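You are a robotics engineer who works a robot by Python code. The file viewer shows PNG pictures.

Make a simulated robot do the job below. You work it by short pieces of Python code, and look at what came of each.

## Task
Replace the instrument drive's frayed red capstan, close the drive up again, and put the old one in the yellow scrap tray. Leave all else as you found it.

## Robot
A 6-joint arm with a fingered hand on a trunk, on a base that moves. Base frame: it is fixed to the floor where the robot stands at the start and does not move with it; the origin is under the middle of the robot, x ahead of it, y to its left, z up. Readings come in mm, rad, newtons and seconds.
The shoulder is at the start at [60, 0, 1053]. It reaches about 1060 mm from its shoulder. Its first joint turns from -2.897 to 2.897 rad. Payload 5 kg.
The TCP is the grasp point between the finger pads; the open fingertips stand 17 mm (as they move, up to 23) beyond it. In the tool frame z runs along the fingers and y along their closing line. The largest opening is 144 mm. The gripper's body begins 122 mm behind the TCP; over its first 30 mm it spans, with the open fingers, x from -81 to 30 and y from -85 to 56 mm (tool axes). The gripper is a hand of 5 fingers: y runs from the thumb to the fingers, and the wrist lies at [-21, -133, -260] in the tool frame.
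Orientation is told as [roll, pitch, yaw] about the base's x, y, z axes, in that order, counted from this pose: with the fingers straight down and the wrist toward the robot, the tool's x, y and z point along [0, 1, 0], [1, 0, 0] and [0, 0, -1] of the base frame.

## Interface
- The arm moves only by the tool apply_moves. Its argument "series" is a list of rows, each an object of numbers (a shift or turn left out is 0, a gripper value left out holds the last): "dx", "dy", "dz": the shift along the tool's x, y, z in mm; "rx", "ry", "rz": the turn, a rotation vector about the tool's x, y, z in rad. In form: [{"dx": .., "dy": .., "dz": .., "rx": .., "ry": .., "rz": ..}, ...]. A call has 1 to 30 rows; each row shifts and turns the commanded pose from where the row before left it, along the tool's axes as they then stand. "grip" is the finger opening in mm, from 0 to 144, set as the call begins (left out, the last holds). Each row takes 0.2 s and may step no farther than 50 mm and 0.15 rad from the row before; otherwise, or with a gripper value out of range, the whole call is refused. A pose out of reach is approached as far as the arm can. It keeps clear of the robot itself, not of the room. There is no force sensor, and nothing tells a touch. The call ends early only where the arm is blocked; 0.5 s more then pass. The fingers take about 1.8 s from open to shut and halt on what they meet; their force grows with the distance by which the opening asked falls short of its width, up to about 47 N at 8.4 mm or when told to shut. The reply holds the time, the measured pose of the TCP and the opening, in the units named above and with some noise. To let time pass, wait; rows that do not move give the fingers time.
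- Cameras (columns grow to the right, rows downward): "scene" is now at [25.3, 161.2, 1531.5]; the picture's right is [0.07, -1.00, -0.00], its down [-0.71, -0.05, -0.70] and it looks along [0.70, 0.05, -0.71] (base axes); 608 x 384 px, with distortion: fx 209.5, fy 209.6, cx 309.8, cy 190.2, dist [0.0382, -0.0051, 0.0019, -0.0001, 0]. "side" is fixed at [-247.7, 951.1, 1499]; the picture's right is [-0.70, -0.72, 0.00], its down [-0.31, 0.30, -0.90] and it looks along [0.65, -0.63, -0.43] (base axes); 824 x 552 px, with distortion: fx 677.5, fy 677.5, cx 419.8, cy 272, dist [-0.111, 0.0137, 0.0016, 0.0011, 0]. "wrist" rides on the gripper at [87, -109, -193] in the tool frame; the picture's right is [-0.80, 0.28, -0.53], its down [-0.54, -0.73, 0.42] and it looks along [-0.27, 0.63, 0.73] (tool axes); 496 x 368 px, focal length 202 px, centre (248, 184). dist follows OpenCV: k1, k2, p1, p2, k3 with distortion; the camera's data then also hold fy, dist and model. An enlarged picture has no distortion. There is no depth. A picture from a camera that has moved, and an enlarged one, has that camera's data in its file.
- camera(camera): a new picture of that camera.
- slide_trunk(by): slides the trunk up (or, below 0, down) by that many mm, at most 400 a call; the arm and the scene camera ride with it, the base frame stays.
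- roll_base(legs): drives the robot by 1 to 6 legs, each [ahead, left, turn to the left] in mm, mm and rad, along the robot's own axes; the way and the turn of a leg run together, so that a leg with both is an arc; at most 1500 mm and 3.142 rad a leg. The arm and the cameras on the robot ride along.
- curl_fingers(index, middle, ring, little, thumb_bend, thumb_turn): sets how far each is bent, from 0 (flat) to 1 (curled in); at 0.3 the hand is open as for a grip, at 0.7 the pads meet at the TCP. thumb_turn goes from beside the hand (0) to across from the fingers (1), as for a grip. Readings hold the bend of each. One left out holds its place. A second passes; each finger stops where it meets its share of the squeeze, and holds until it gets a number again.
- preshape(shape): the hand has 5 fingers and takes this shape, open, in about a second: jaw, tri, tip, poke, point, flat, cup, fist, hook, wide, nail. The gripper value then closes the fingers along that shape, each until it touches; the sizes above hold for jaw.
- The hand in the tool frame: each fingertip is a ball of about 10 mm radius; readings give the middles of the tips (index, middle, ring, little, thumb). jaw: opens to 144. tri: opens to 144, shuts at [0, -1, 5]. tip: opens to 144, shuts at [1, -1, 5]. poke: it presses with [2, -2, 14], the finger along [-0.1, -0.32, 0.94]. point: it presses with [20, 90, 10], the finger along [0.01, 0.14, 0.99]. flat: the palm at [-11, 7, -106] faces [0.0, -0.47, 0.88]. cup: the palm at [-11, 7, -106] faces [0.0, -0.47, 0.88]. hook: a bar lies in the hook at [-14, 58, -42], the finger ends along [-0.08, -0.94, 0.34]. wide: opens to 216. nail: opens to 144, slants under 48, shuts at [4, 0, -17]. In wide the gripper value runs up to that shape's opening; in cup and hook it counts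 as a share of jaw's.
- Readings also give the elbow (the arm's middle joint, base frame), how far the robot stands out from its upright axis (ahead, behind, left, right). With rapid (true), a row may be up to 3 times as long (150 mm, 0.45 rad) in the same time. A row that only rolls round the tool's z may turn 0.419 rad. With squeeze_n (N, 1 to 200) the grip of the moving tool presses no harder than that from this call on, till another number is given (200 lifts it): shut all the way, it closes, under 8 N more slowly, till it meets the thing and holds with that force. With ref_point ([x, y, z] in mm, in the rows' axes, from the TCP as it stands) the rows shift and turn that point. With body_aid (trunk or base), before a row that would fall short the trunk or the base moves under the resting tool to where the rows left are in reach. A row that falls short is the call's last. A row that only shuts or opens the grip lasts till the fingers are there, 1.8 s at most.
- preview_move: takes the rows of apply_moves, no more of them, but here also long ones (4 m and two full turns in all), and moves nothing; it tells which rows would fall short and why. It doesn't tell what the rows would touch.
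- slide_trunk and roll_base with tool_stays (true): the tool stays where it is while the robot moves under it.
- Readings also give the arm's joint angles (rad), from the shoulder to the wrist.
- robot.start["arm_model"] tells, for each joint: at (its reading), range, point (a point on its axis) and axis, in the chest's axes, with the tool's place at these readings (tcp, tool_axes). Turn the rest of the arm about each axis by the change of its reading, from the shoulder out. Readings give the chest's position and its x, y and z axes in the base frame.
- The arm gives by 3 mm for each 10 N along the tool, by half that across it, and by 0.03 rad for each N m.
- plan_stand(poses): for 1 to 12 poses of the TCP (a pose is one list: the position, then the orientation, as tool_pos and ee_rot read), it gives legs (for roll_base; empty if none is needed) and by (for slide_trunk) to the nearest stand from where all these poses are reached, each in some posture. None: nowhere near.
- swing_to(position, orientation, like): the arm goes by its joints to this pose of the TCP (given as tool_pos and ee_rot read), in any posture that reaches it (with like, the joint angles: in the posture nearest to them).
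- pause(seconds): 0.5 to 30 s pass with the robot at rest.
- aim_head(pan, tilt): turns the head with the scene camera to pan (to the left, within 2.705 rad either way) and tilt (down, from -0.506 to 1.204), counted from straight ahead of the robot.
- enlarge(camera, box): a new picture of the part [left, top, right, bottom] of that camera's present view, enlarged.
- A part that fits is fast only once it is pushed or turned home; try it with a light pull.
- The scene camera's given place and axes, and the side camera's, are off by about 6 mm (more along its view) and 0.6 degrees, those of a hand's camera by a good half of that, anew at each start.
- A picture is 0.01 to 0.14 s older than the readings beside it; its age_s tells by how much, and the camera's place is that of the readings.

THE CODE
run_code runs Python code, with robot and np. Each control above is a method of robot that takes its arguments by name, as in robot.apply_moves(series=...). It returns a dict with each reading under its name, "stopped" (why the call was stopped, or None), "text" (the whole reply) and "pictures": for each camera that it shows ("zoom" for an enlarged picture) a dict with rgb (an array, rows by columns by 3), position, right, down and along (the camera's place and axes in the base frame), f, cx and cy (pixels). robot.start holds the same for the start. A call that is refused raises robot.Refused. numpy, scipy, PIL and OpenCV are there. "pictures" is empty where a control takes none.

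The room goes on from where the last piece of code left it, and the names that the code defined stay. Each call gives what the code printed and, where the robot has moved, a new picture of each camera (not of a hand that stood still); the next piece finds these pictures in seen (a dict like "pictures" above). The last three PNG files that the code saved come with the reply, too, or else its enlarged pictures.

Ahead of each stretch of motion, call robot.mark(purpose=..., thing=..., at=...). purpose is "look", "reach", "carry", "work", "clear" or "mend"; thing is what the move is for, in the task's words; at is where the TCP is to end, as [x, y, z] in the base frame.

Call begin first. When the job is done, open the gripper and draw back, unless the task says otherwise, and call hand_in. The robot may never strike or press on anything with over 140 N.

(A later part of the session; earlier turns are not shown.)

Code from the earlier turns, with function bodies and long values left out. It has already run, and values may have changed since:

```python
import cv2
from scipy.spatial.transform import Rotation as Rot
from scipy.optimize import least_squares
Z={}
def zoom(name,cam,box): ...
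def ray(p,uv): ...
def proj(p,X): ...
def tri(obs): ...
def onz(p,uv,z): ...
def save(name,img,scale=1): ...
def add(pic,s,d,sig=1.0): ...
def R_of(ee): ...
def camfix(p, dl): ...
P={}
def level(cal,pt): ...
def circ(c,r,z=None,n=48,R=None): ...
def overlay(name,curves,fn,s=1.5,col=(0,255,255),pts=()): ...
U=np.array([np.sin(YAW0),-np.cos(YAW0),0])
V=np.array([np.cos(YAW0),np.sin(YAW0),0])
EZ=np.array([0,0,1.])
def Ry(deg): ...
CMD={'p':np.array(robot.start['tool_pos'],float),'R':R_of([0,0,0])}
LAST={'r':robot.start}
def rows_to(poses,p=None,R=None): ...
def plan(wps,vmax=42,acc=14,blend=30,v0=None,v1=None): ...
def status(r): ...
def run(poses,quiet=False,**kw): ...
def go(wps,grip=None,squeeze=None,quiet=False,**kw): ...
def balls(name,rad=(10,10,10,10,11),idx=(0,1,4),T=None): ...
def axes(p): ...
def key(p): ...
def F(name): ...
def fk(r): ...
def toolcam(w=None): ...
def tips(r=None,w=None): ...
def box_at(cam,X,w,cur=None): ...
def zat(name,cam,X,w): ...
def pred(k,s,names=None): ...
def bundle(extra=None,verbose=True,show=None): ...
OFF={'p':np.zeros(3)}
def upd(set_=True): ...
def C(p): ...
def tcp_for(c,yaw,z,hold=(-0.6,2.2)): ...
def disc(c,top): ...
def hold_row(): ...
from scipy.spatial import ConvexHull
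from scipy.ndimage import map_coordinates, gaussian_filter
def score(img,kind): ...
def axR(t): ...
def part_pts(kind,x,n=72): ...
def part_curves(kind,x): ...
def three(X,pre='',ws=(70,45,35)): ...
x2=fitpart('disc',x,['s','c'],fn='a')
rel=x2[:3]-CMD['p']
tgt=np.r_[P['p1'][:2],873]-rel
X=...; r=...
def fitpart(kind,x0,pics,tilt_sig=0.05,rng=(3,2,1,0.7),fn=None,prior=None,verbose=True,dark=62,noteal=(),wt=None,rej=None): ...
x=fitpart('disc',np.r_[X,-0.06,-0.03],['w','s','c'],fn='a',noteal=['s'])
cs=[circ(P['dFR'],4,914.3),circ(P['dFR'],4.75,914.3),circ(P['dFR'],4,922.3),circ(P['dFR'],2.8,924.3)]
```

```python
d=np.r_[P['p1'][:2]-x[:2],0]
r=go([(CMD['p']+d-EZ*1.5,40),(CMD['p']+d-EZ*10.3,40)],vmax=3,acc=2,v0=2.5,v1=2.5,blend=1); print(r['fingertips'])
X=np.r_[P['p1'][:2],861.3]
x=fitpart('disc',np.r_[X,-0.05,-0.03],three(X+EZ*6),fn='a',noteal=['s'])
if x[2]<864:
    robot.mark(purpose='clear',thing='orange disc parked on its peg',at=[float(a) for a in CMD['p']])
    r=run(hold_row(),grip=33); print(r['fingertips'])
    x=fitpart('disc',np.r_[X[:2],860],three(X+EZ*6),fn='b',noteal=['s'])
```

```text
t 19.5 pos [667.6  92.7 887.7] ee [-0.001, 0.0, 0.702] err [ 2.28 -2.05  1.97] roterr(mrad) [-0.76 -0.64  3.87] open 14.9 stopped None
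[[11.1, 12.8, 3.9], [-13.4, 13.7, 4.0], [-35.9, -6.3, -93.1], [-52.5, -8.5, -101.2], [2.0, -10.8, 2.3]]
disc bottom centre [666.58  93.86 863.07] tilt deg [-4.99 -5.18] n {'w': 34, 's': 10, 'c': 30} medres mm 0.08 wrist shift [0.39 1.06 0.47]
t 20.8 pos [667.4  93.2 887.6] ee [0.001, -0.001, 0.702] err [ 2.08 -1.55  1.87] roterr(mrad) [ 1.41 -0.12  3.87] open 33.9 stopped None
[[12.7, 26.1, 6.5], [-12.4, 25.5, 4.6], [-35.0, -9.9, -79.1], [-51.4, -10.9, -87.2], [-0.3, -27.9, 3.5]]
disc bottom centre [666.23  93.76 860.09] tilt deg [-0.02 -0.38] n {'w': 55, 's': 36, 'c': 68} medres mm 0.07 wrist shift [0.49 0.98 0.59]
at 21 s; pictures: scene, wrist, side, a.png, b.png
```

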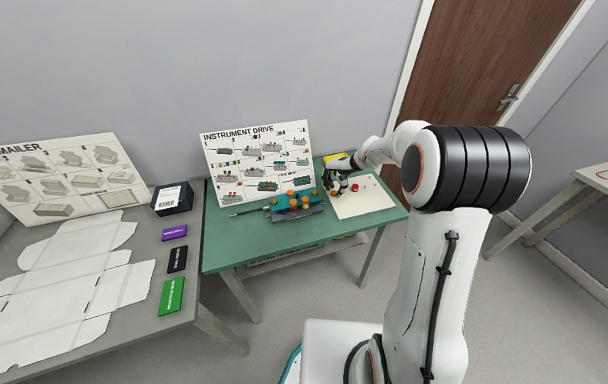

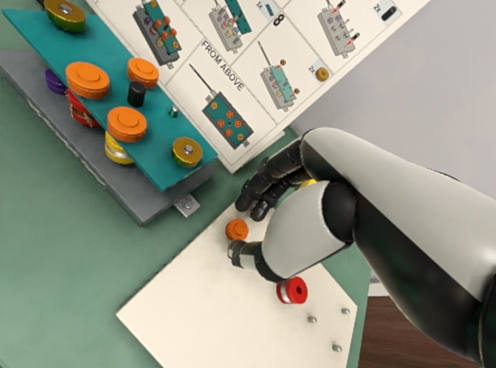

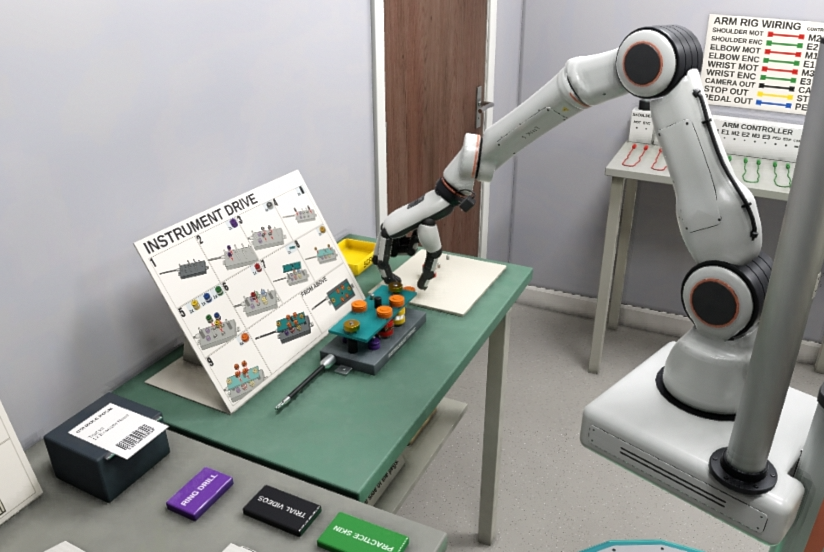

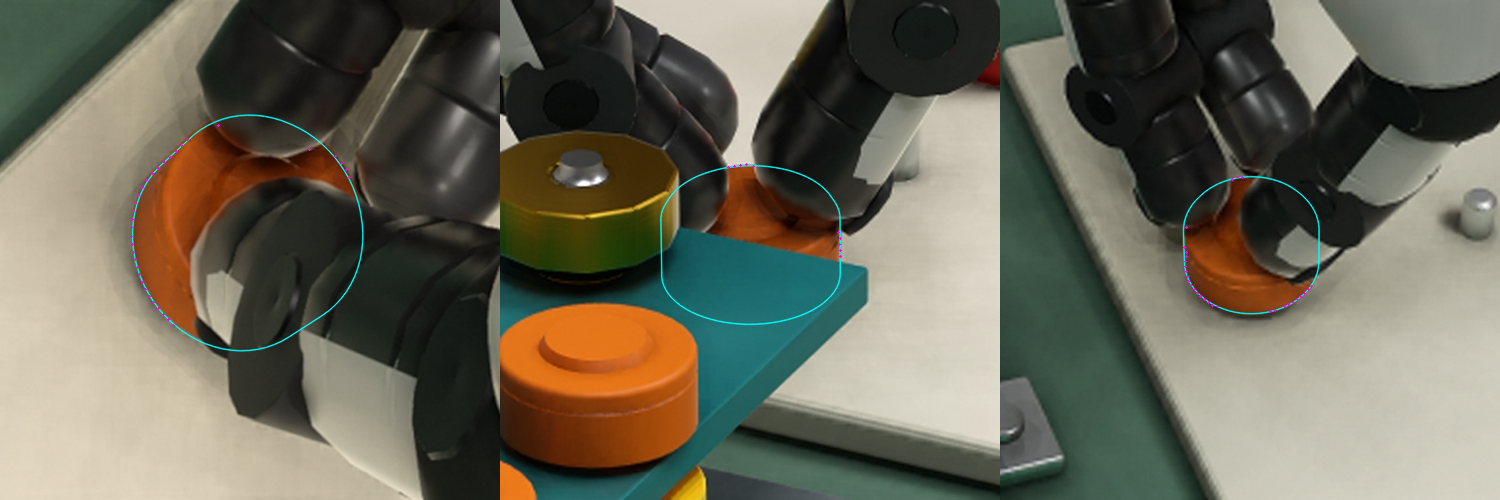

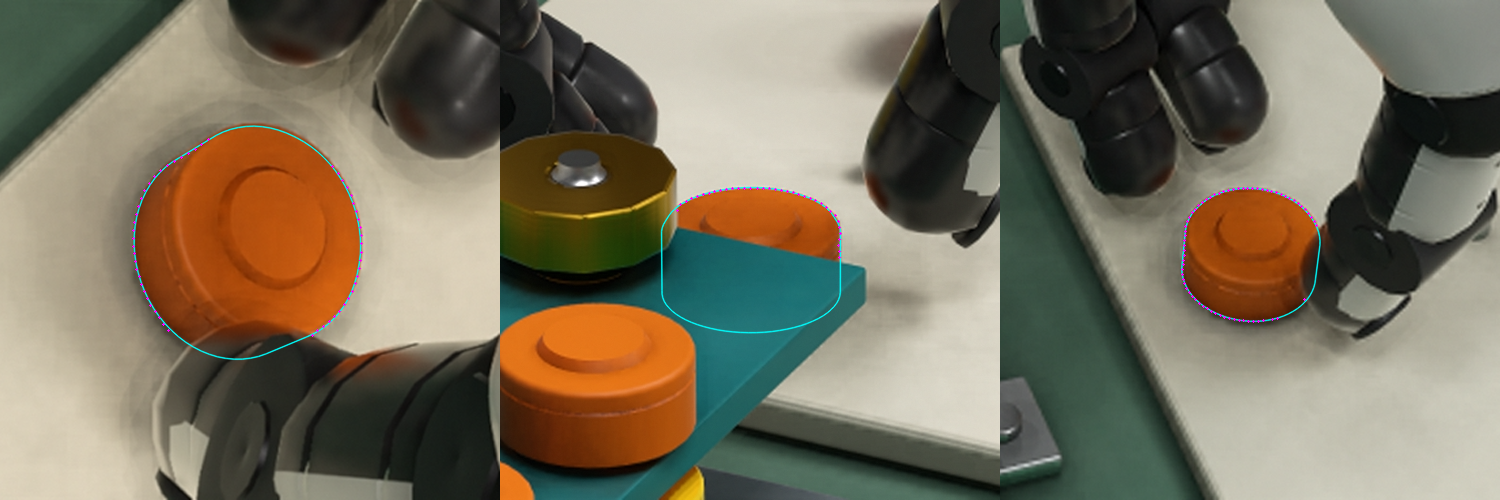

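```python
PARK={'dFR':x[:3].copy()}
OFF['p']=np.array([0.9,-1.7,0.7])
def hop(dst,yaw,zc,grip=None,squeeze=None,vmax=42,up=(12,30),down=(35,18),**kw):
    p=CMD['p']; R0=CMD['R']; R1=Ry(yaw) if np.isscalar(yaw) else yaw
    return go([(np.r_[p[:2],zc],R0),(np.r_[dst[:2],zc],R1),(dst,R1)],grip=grip,squeeze=squeeze,blend=[up,down],vmax=vmax,**kw)
def locate(name,kind,zb,fn=None,noteal=(),verbose=True):
    X=np.r_[(P[name] if isinstance(name,str) else name)[:2],zb]
    pics=three(X+EZ*7)
    xw=fitpart(kind,X,['w'],tilt_sig=1e-3,prior=np.array([20,20,0.3]),fn=fn,verbose=verbose,noteal=noteal)
    p,R=toolcam(Z['w']); t=p-(xw[:3]-X)
    print('tcp by camera data',p,'by landmark',t,'minus cmd',t-CMD['p'])
    return t
g=tcp_for(P['dFL'],-10,930.2)
robot.mark(purpose='reach',thing='far left orange disc of the instrument drive',at=[float(a) for a in g])
r=hop(C(g+EZ*15),-10,968,up=(45,30),down=(35,15)); print(r['fingertips'])
t=locate('dFL','disc',916.6,fn='a'); print(g)
zat('s','side',P['dFL']+EZ*0,80); overlay('s',balls('s'),'b',1.2)
```

```text
t 23.7 pos [601.9 277.6 945.4] ee [-0.001, 0.001, -0.176] err [1.48 0.14 0.9 ] roterr(mrad) [-0.81  1.16 -1.47] open 33.9 stopped None
[[12.7, 26.1, 6.5], [-12.4, 25.5, 4.6], [-35.2, -9.7, -77.7], [-51.4, -10.9, -87.2], [-0.3, -27.9, 3.5]]
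disc bottom centre [604.47 275.82 916.63] tilt deg [ 0. -0.] n {'w': 24} medres mm 0.03 wrist shift [0. 0. 0.]
tcp by camera data [602.71 276.64 945.06] by landmark [601.61 275.61 945.02] minus cmd [ 1.2  -1.85  0.52]
[601.32 275.76 930.2 ]
at 24 s; pictures: scene, wrist, side, a.png, b.png
```

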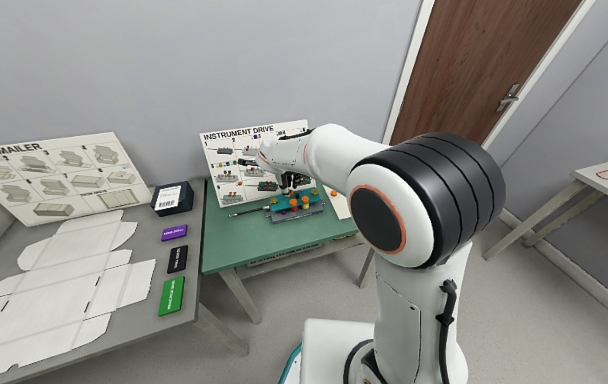

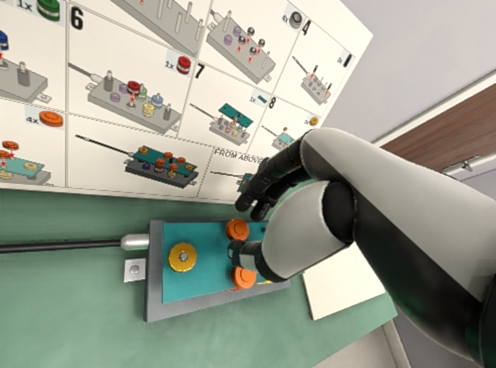

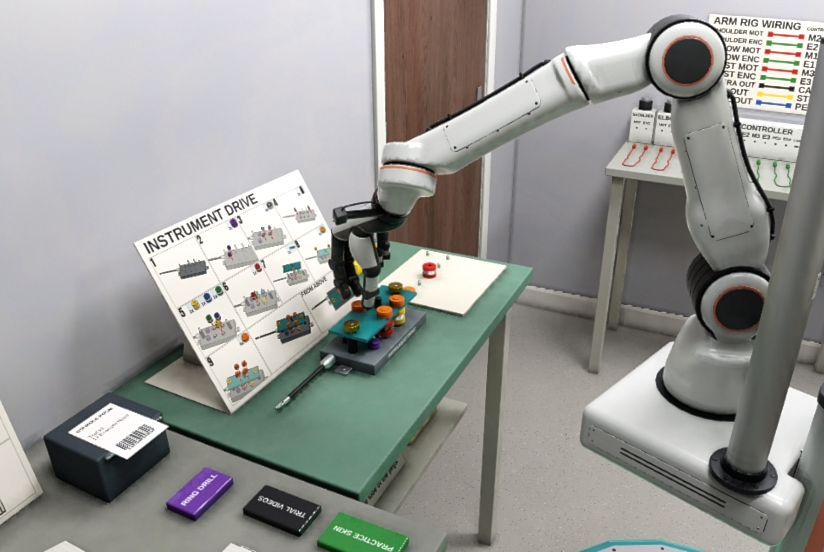

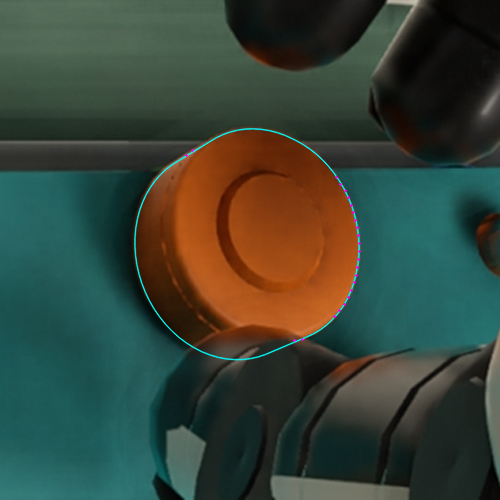

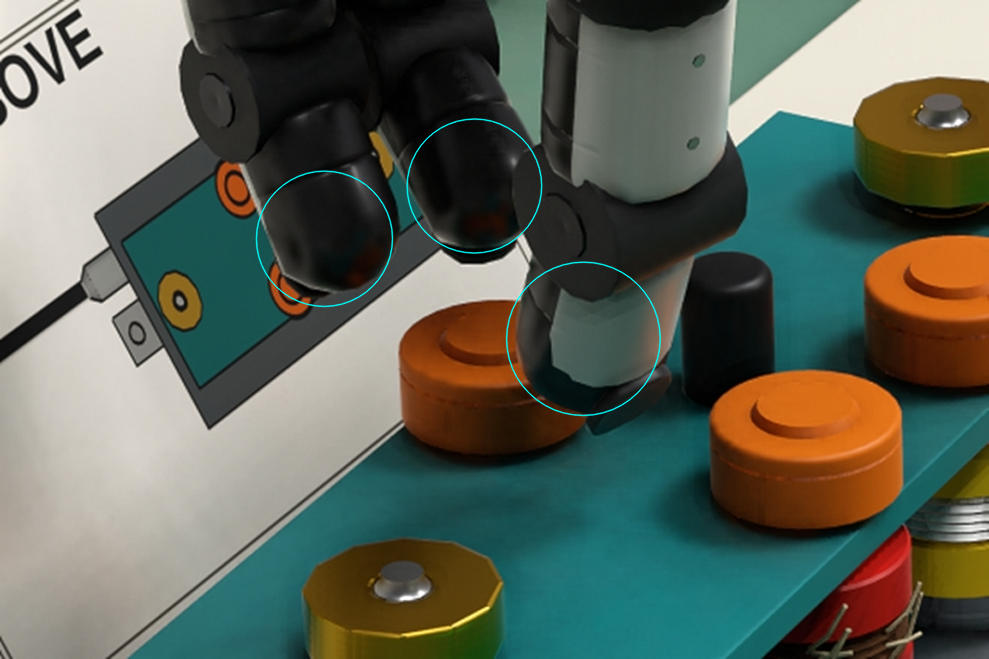

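```python
g=tcp_for(P['dFL'],-10,927.8)
r=go([(C(g),-10)],vmax=7,acc=3,v0=5,v1=2); print(r['fingertips'])
t=locate('dFL','disc',916.6)
zat('s','side',P['dFL']-EZ*3,60); overlay('s',balls('s',T=tips()),'a',1.2)
r=run(hold_row(),grip=0,squeeze_n=20); print(r['fingertips']); upd(False)
zat('s','side',P['dFL']-EZ*3,60); overlay('s',balls('s'),'b',1.2)
zat('w','wrist',P['dFL']-EZ*3,80); overlay('w',balls('w'),'c',1.6)
```

```text
t 24.9 pos [601.9 277.2 930. ] ee [0.004, 0.002, -0.172] err [ 1.48 -0.26  2.9 ] roterr(mrad) [4.28 1.28 2.53] open 34.3 stopped None
[[12.7, 26.1, 6.5], [-12.4, 25.5, 4.6], [-35.2, -9.7, -77.7], [-51.4, -10.9, -87.2], [-0.3, -28.0, 4.0]]
disc bottom centre [604.16 275.7  916.69] tilt deg [ 0. -0.] n {'w': 33} medres mm 0.09 wrist shift [0. 0. 0.]
tcp by camera data [601.79 277.82 931.58] by landmark [601.01 276.91 931.49] minus cmd [ 0.59 -0.55  4.39]
t 25.6 pos [602.  277.3 930.4] ee [0.004, 0.004, -0.172] err [ 1.58 -0.16  3.3 ] roterr(mrad) [4.63 3.25 2.52] open 24.2 stopped None
[[12.8, 19.7, 6.0], [-12.1, 22.9, 6.5], [-35.2, -9.7, -77.7], [-51.4, -10.9, -87.2], [-1.2, -25.9, 3.6]]
true [600.73 278.56 931.67] true-cmd [0.31 1.1  4.57] rot [6.49 3.87 2.32]
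at 26 s; pictures: scene, wrist, side, a.png, b.png, c.png
```

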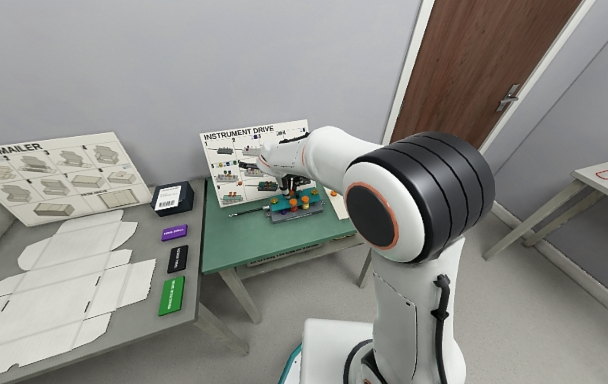

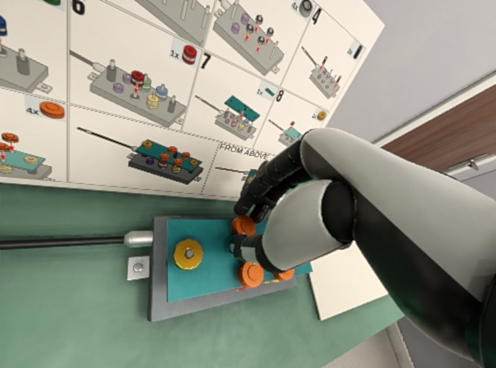

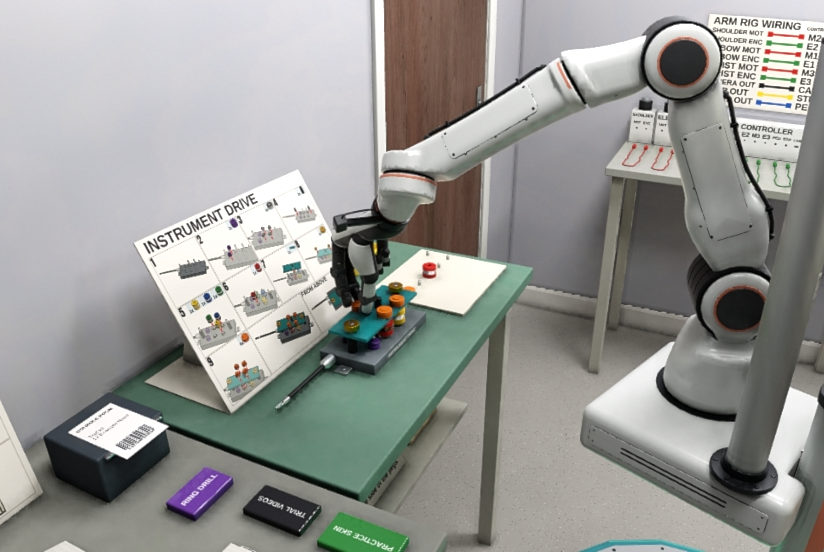

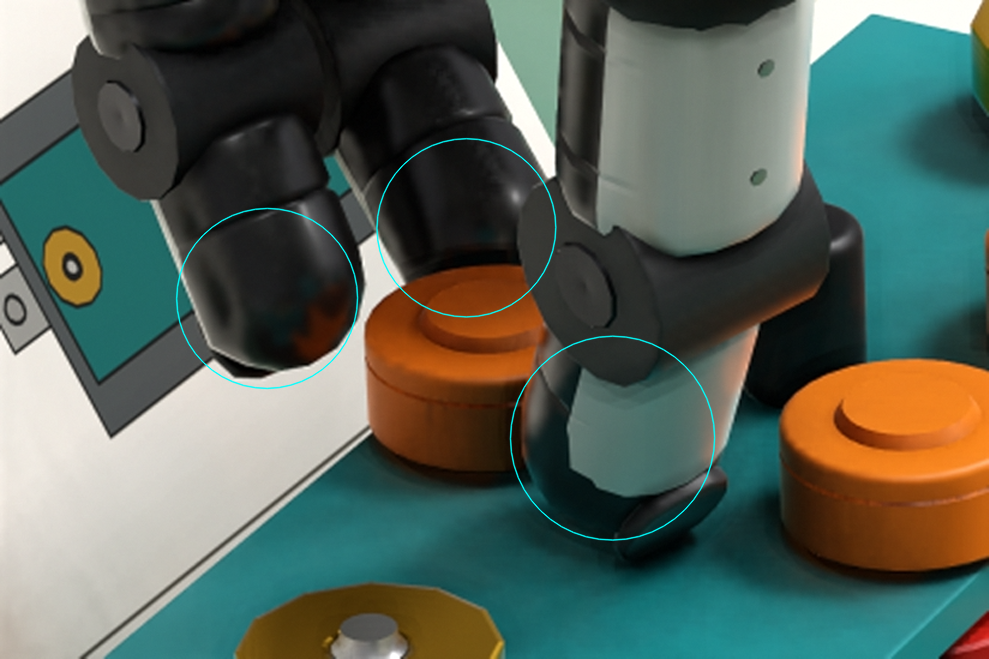

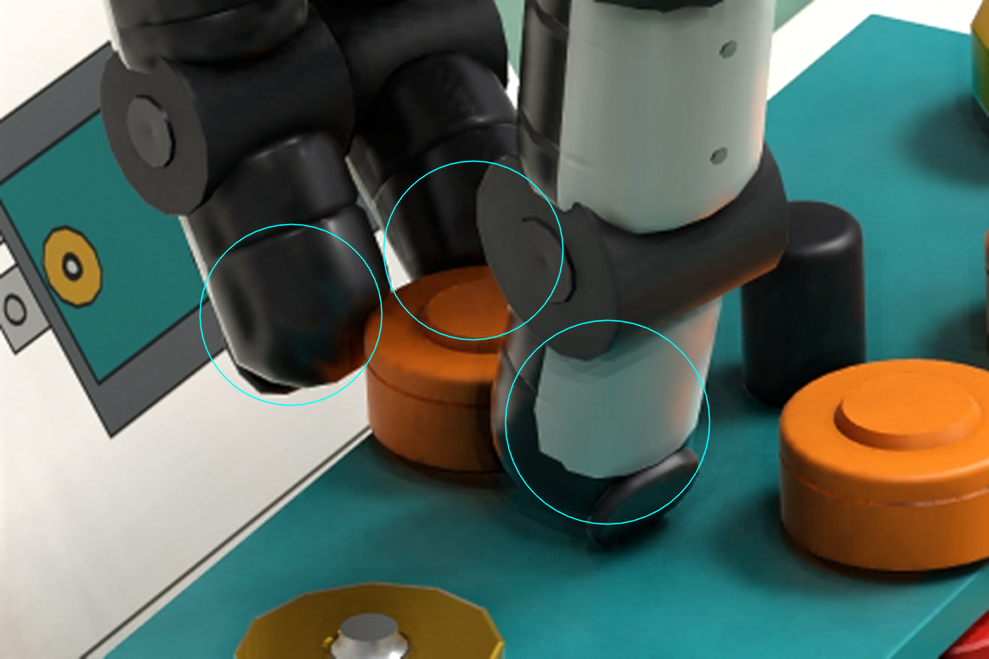

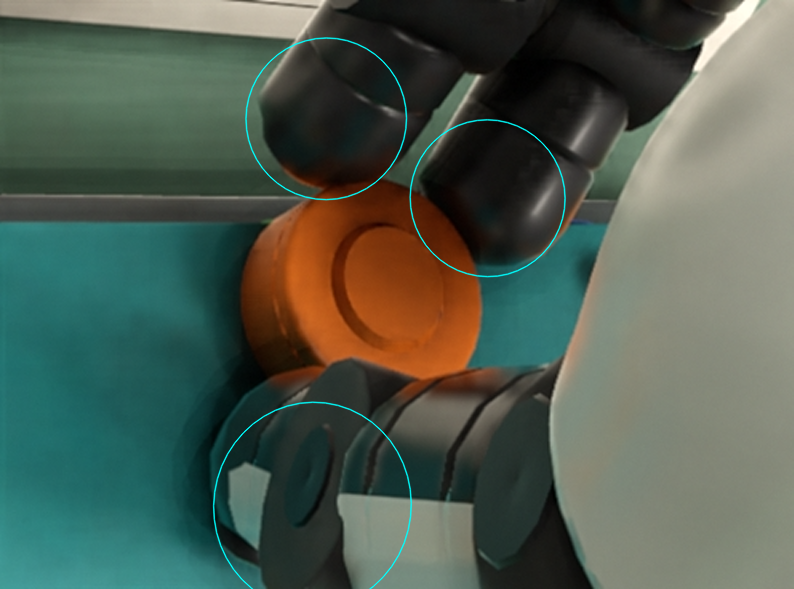

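```python
robot.mark(purpose='work',thing='pull the far left orange disc off its shaft',at=[float(a) for a in CMD['p']+EZ*20])
r=go([(CMD['p']+EZ*8,-10)],vmax=2.5,acc=1.5,v0=2.5,v1=2); print(r['fingertips']); upd(False)
X=np.r_[P['dFL'][:2],919]
x=fitpart('disc',X,three(X+EZ*7),fn='a')
zat('s','side',P['dFL']-EZ*3,60); overlay('s',balls('s'),'b',1.2)
```

```text
t 27.4 pos [600.7 277.6 932.8] ee [0.001, 0.002, -0.174] err [ 0.28  0.14 -2.3 ] roterr(mrad) [1.33 1.8  0.53] open 16.3 stopped None
[[12.8, 19.7, 6.0], [-12.6, 22.5, 5.1], [-34.8, -9.7, -90.6], [-52.0, -8.7, -99.6], [0.3, -17.7, 3.9]]
true [599.7  277.78 933.69] true-cmd [-0.72  0.32 -1.41] rot [1.04 3.3  0.97]
disc bottom centre [603.02 275.26 917.23] tilt deg [1.21 1.47] n {'w': 20, 's': 11, 'c': 6} medres mm 0.05 wrist shift [0.37 0.38 0.02]
at 27 s; pictures: scene, wrist, side, a.png, b.png
```

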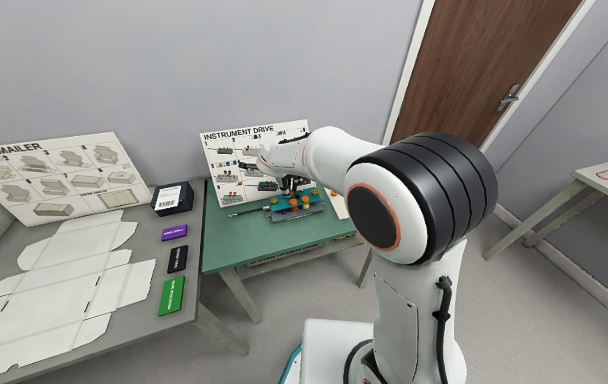

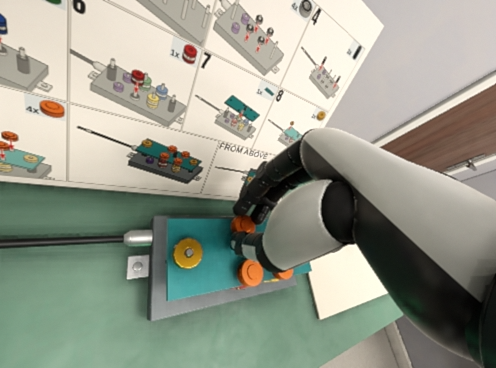

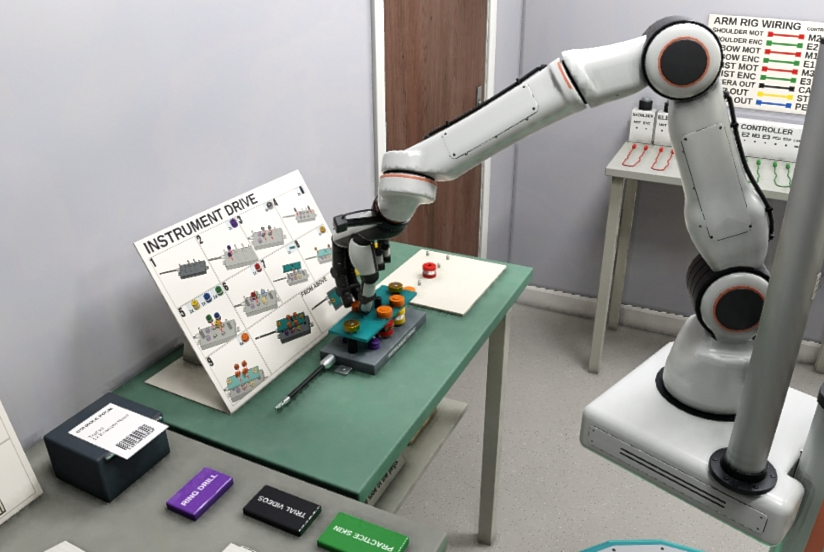

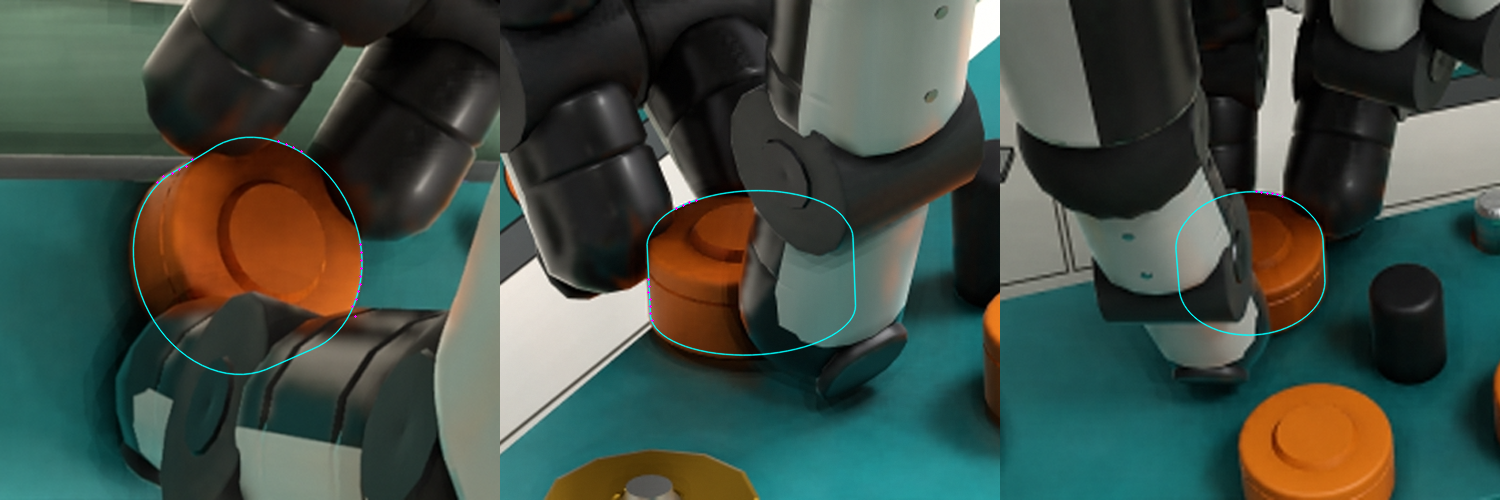

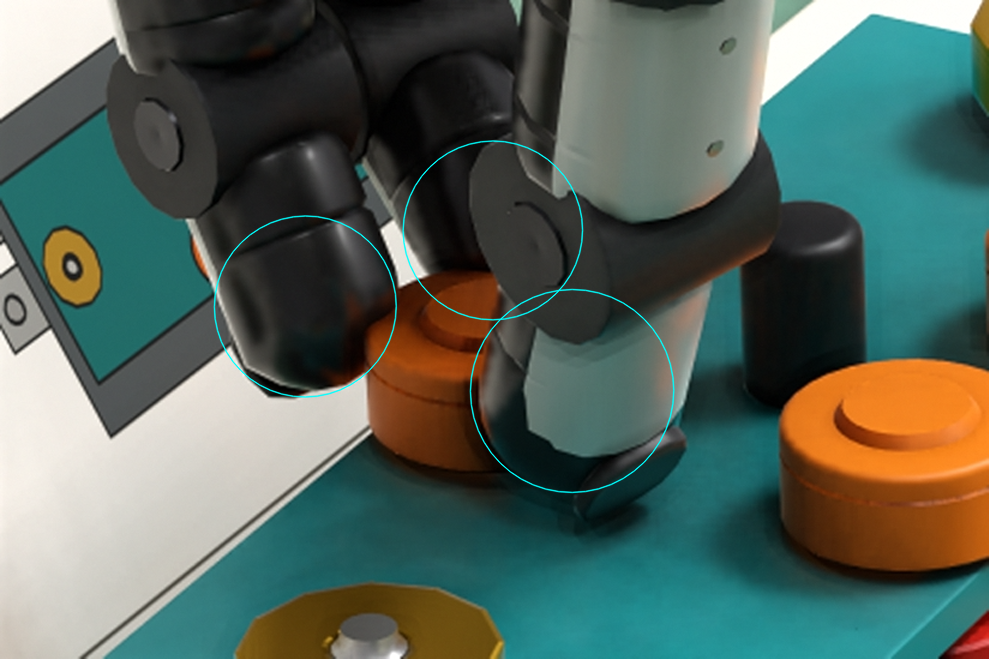

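```python
r=run(hold_row(),grip=0,squeeze_n=45); print(r['fingertips']); upd(False)
r=go([(CMD['p']+EZ*4,-10)],vmax=2,acc=1.5,v0=2,v1=2); print(r['fingertips']); upd(False)
X=np.r_[P['dFL'][:2],919]
x=fitpart('disc',X,three(X+EZ*7),fn='a')
zat('s','side',P['dFL']-EZ*3,60); overlay('s',balls('s'),'b',1.2)
```

```text
t 28.0 pos [603.2 276.2 938.7] ee [0.005, -0.003, -0.175] err [ 2.78 -1.26  3.6 ] roterr(mrad) [ 4.4  -3.82 -0.46] open 14.6 stopped None
[[11.8, 11.5, 3.0], [-12.1, 18.4, 3.8], [-35.9, -7.7, -92.4], [-52.3, -8.7, -99.9], [0.3, -0.8, -1.5]]
true [602.44 276.21 938.69] true-cmd [ 2.02 -1.26  3.59] rot [ 3.41 -4.81  1.66]
t 29.1 pos [602.  277.4 942.5] ee [0.004, -0.004, -0.175] err [ 1.58 -0.06  3.4 ] roterr(mrad) [ 3.24 -4.63 -0.46] open 8.0 stopped None
[[11.2, 12.8, 5.1], [-12.6, 12.3, 3.8], [-34.4, -10.3, -82.6], [-51.7, -11.0, -92.3], [0.5, 4.0, -0.1]]
true [601.74 277.48 941.85] true-cmd [1.32 0.02 2.75] rot [ 0.78 -3.54 -1.75]
disc bottom centre [603.47 275.06 916.88] tilt deg [0.34 0.26] n {'w': 22, 's': 40, 'c': 11} medres mm 0.08 wrist shift [ 0.06  0.36 -0.23]
at 29 s; pictures: scene, wrist, side, a.png, b.png
```

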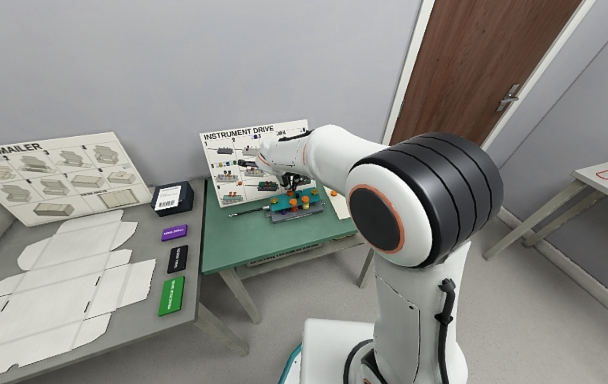

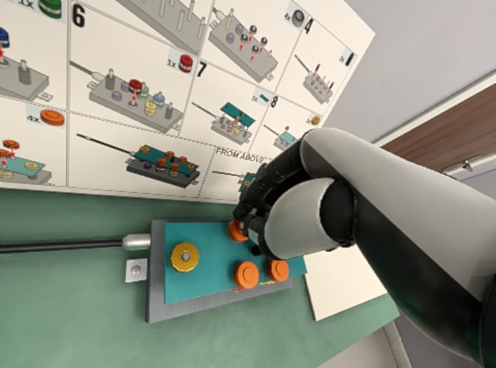

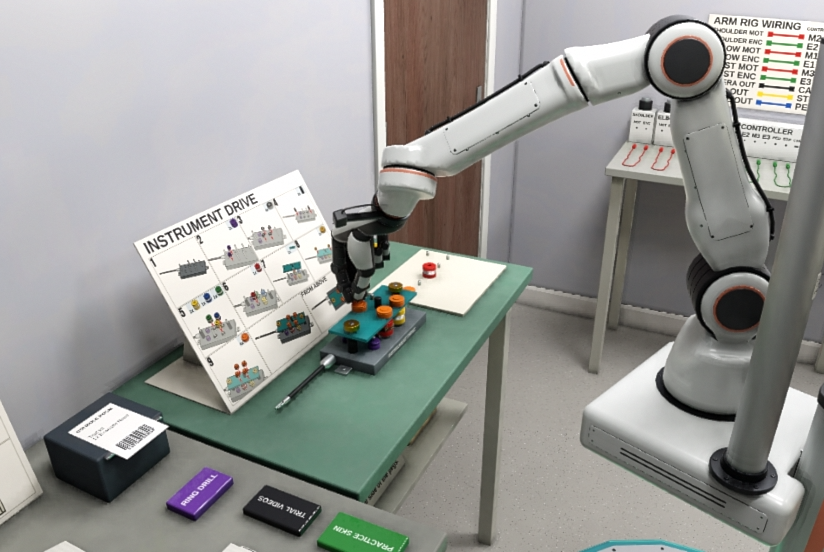

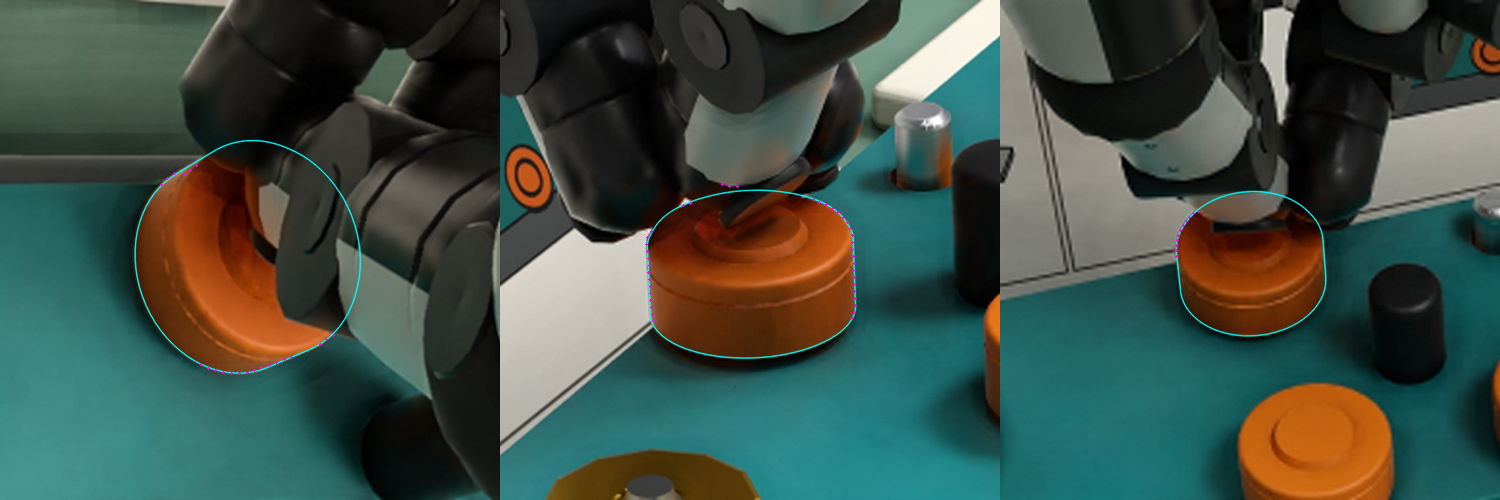

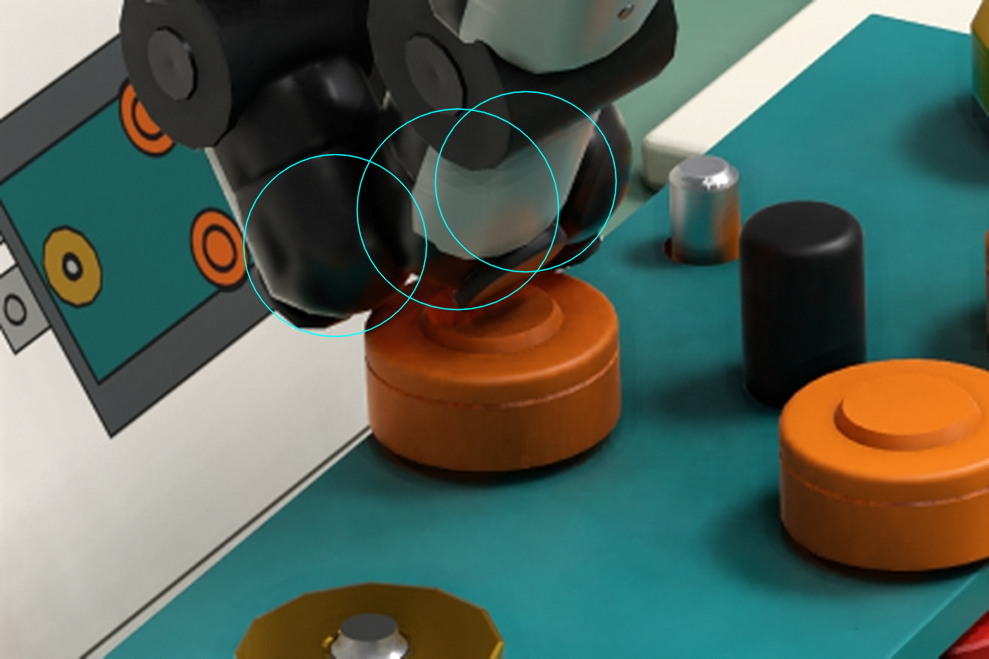

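```python
def RT(yaw,tilt=0): return Ry(yaw)@Rot.from_rotvec([np.radians(tilt),0,0]).as_matrix()
def tcp_hold(c,R,z,h=(-0.3,1.8,4.6)): return np.r_[c[:2],z]-R@np.array(h)
def uv_(X): 
    d=np.atleast_2d(X)-P['knob']; return np.stack([d@U,d@V,np.atleast_2d(X)[:,2]],1)
R=RT(2.5,-7); g=tcp_hold(P['dNR'],R,924.3)
for T in ([[12.7,25.3,5.2],[-12.8,25.3,5.2],[0,-26,3.8]],[[12.7,20.5,5.2],[-12.8,20.5,5.2],[0,-21,3.8]]):
    W_=g+np.array(T)@R.T; print(uv_(W_),[round(float(np.linalg.norm((W_[i]-P[n])[:2])),1) for i,n in((0,'knob'),(1,'nutR'),(0,'dNR'),(1,'dNR'),(2,'dNR'))])
robot.mark(purpose='mend',thing='grip slipped on the far left disc; go to the near right orange disc first',at=[float(a) for a in g])
r=hop(C(g+EZ*19),R,966,grip=31,squeeze=20,up=(18,20),down=(25,12),vmax=25,acc=8); print(r['fingertips'])
t=locate('dNR','disc',916.6,fn='a'); print(g)
zat('s','side',P['dNR']+EZ*0,80); overlay('s',balls('s'),'b',1.2)
```

```text
[[ 18.61   0.09 926.57]
 [ 42.87  -7.77 926.57]
 [ 14.95 -52.42 921.71]] [18.6, 28.0, 26.8, 26.5, 27.7]
[[ 17.14  -4.44 925.98]
 [ 41.4  -12.3  925.98]
 [ 16.48 -47.7  922.32]] [17.7, 30.9, 22.7, 22.4, 22.7]
t 31.1 pos [569.3 212.6 949.2] ee [0.003, -0.121, 0.042] err [ 0.79 -1.08  2.25] roterr(mrad) [ 2.92  1.3  -1.27] open 31.2 stopped None
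[[12.7, 25.3, 4.6], [-11.9, 26.5, 5.8], [-35.2, -9.6, -77.6], [-52.6, -11.1, -88.1], [-0.2, -27.7, 4.4]]
disc bottom centre [571.87 213.26 916.66] tilt deg [0. 0.] n {'w': 36} medres mm 0.06 wrist shift [0. 0. 0.]
tcp by camera data [569.32 213.7  949.22] by landmark [569.22 212.22 949.16] minus cmd [ 0.71 -1.46  2.22]
[569.41 211.98 928.65]
at 31 s; pictures: scene, wrist, side, a.png, b.png
```

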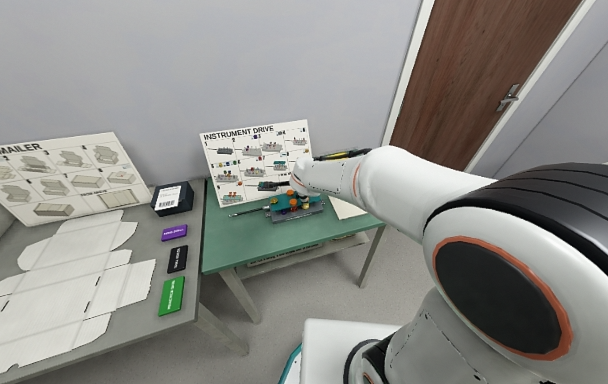

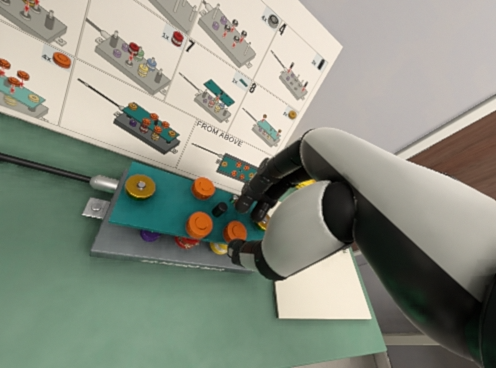

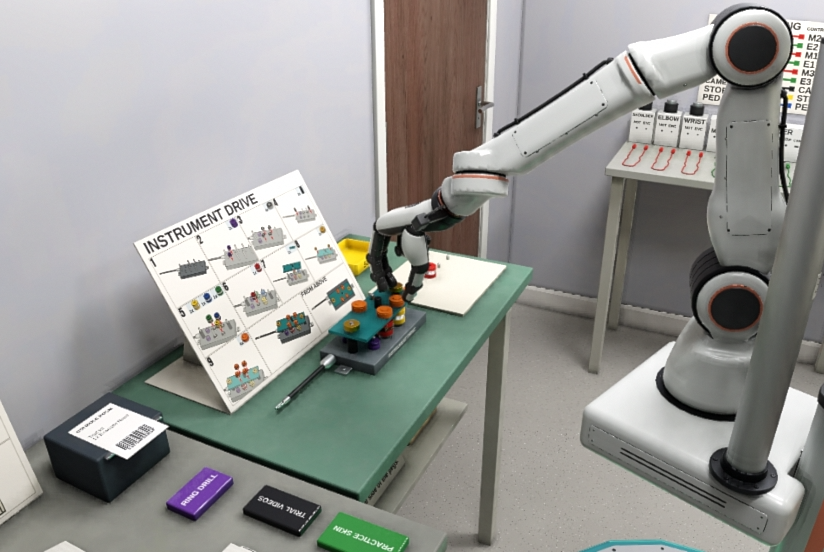

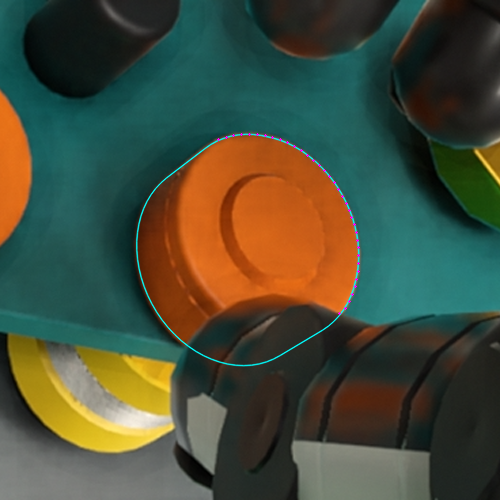

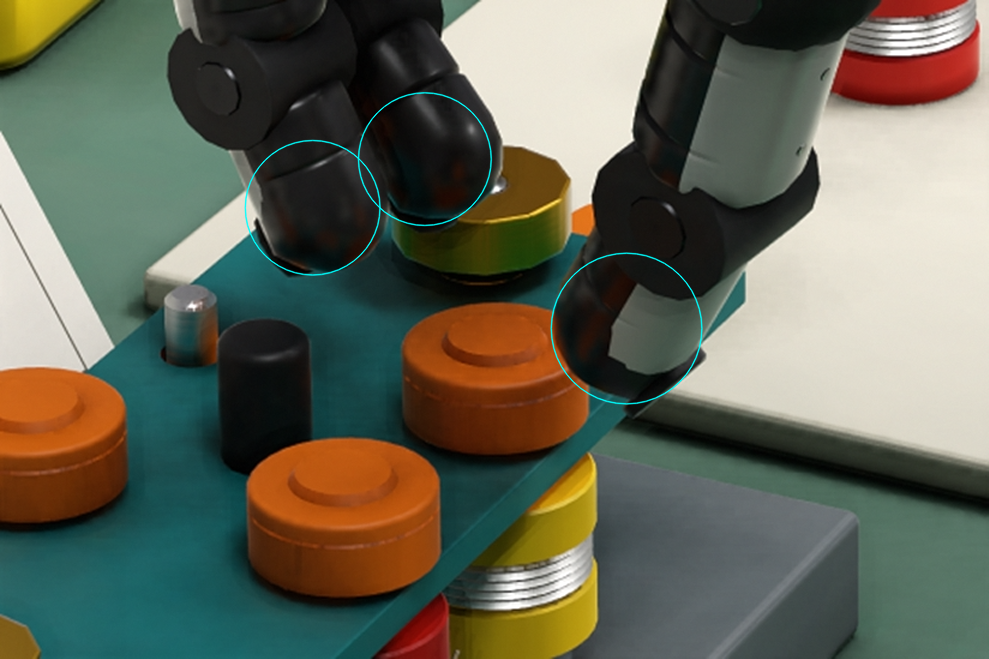

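```python
OFF['p']=np.array([0.8,-1.55,1.7])
R=RT(-0.5,-7); g=tcp_hold(P['dNR'],R,924.0)
robot.mark(purpose='reach',thing='near right orange disc of the instrument drive',at=[float(a) for a in g])
r=go([(C(g+EZ*13),R),(C(g),R)],vmax=7,acc=3,v0=5,v1=2,blend=3); print(r['fingertips'])
t=locate('dNR','disc',916.6,fn='a'); print(g)
zat('s','side',P['dNR']-EZ*3,60); overlay('s',balls('s'),'b',1.2)
if t[2]-g[2]<3:
    r=run(hold_row()*2,grip=14,squeeze_n=20); print(r['fingertips']); upd(False)
    zat('s','side',P['dNR']-EZ*3,60); overlay('s',balls('s'),'c',1.2)
```

```text
t 32.5 pos [569.9 212.4 927.6] ee [0.005, -0.121, -0.006] err [ 1.28 -1.26  0.95] roterr(mrad) [4.97 1.14 3.33] open 31.3 stopped None
[[12.7, 25.3, 4.6], [-11.3, 25.8, 4.8], [-35.2, -9.6, -77.6], [-52.6, -11.1, -88.1], [-0.2, -27.7, 4.4]]
disc bottom centre [572.58 211.65 916.47] tilt deg [0. 0.] n {'w': 28} medres mm 0.04 wrist shift [0. 0. 0.]
tcp by camera data [569.2  212.84 929.07] by landmark [568.38 212.98 929.2 ] minus cmd [-0.24 -0.68  2.56]
[569.42 212.11 928.35]
t 34.0 pos [569.5 212.7 927.6] ee [0.006, -0.123, -0.006] err [ 0.88 -0.96  0.95] roterr(mrad) [ 5.95 -0.87  3.46] open 22.8 stopped None
[[11.7, 19.6, 4.9], [-13.5, 20.1, 4.7], [-34.0, -9.3, -88.5], [-51.6, -9.0, -96.5], [1.4, -19.9, 2.3]]
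true [570.22 213.9  927.09] true-cmd [1.6  0.25 0.44] rot [ 4.7  -2.09  4.67]
at 34 s; pictures: scene, wrist, side, a.png, b.png, c.png
```

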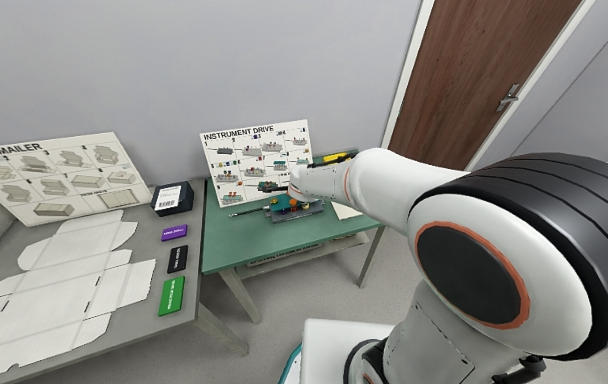

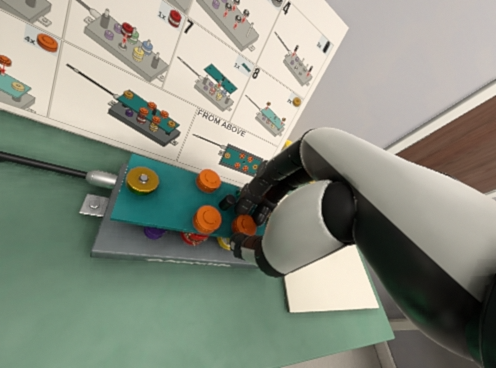

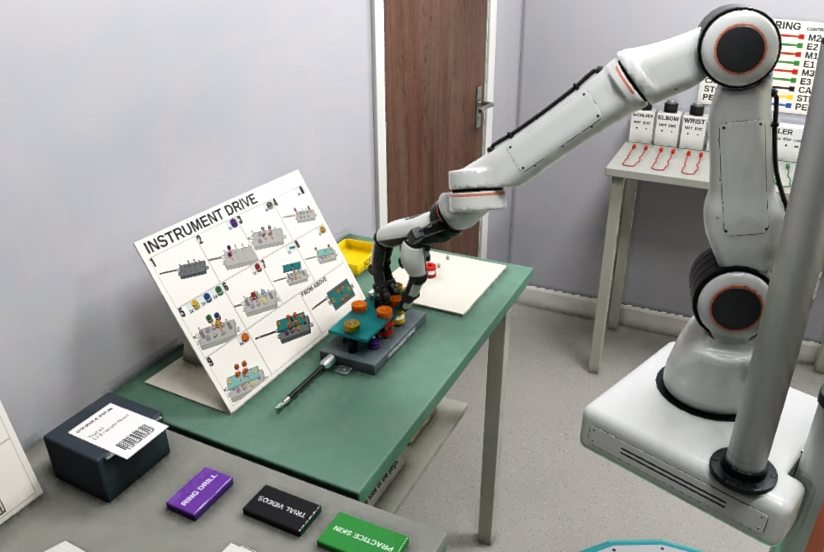

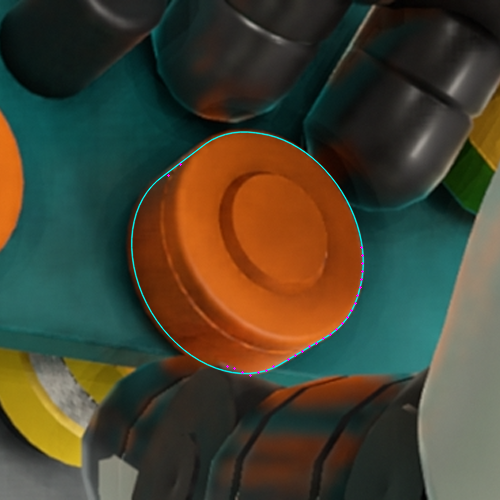

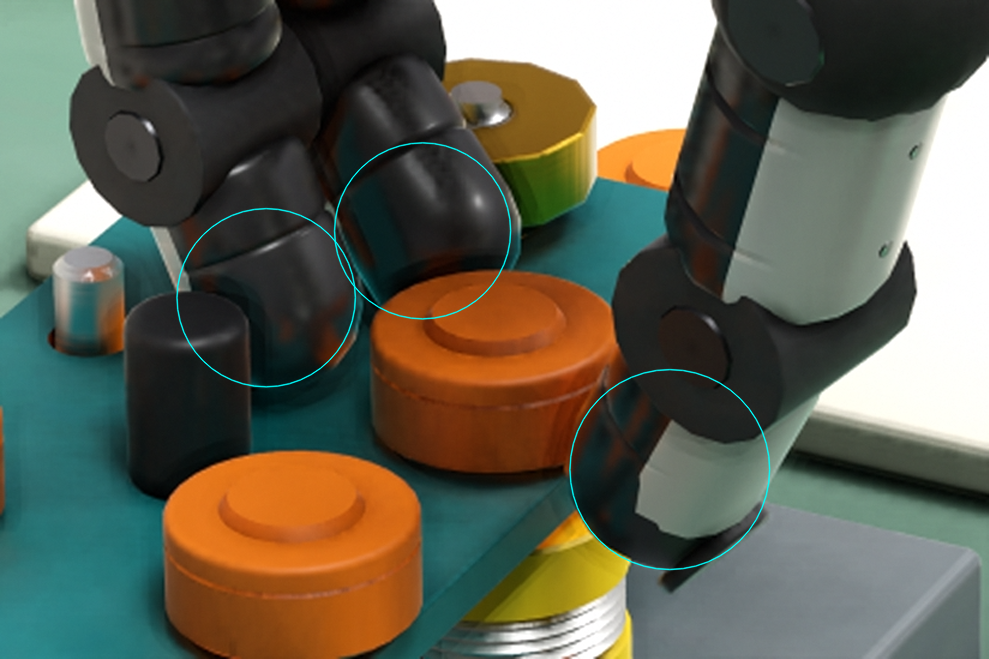

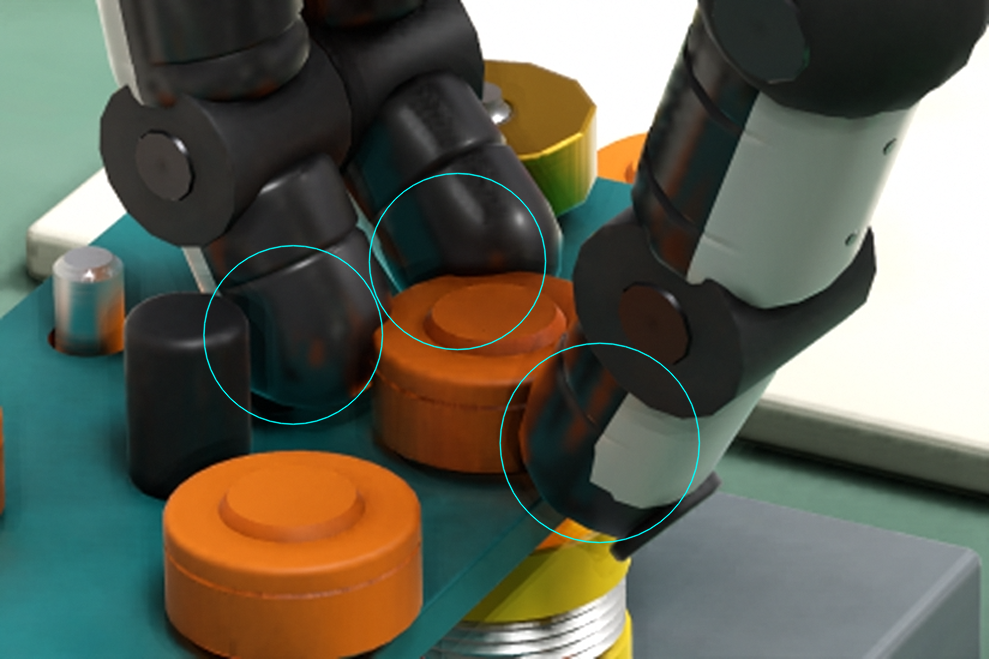

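```python
robot.mark(purpose='work',thing='pull the near right orange disc off its shaft',at=[float(a) for a in CMD['p']+EZ*20])
p0=CMD['p'].copy()
r=go([(CMD['p']+EZ*8,CMD['R'])],vmax=2.7,acc=1.5,v0=2.5,v1=2.5); print(r['fingertips']); upd(False)
X=np.r_[P['dNR'][:2],920]
x=fitpart('disc',X,three(X+EZ*7)[:2],fn='a',rng=(4,3,2,1,0.7))
zat('s','side',P['dNR']-EZ*3,60); overlay('s',balls('s'),'b',1.2)
```

```text
t 35.2 pos [569.  213.4 937.1] ee [0.003, -0.121, -0.006] err [ 0.38 -0.26  2.45] roterr(mrad) [2.99 1.15 3.09] open 21.6 stopped None
[[11.8, 18.6, 5.4], [-13.5, 20.1, 4.7], [-35.5, -6.0, -93.6], [-52.6, -6.8, -100.7], [1.1, -19.8, 2.6]]
true [568.63 212.17 936.23] true-cmd [ 0.01 -1.48  1.58] rot [ 3.62 -1.68  2.09]
disc bottom centre [574.28 208.74 921.48] tilt deg [-0.39  0.81] n {'w': 14} medres mm 0.03 wrist shift [0. 0. 0.]
at 35 s; pictures: scene, wrist, side, a.png, b.png
```

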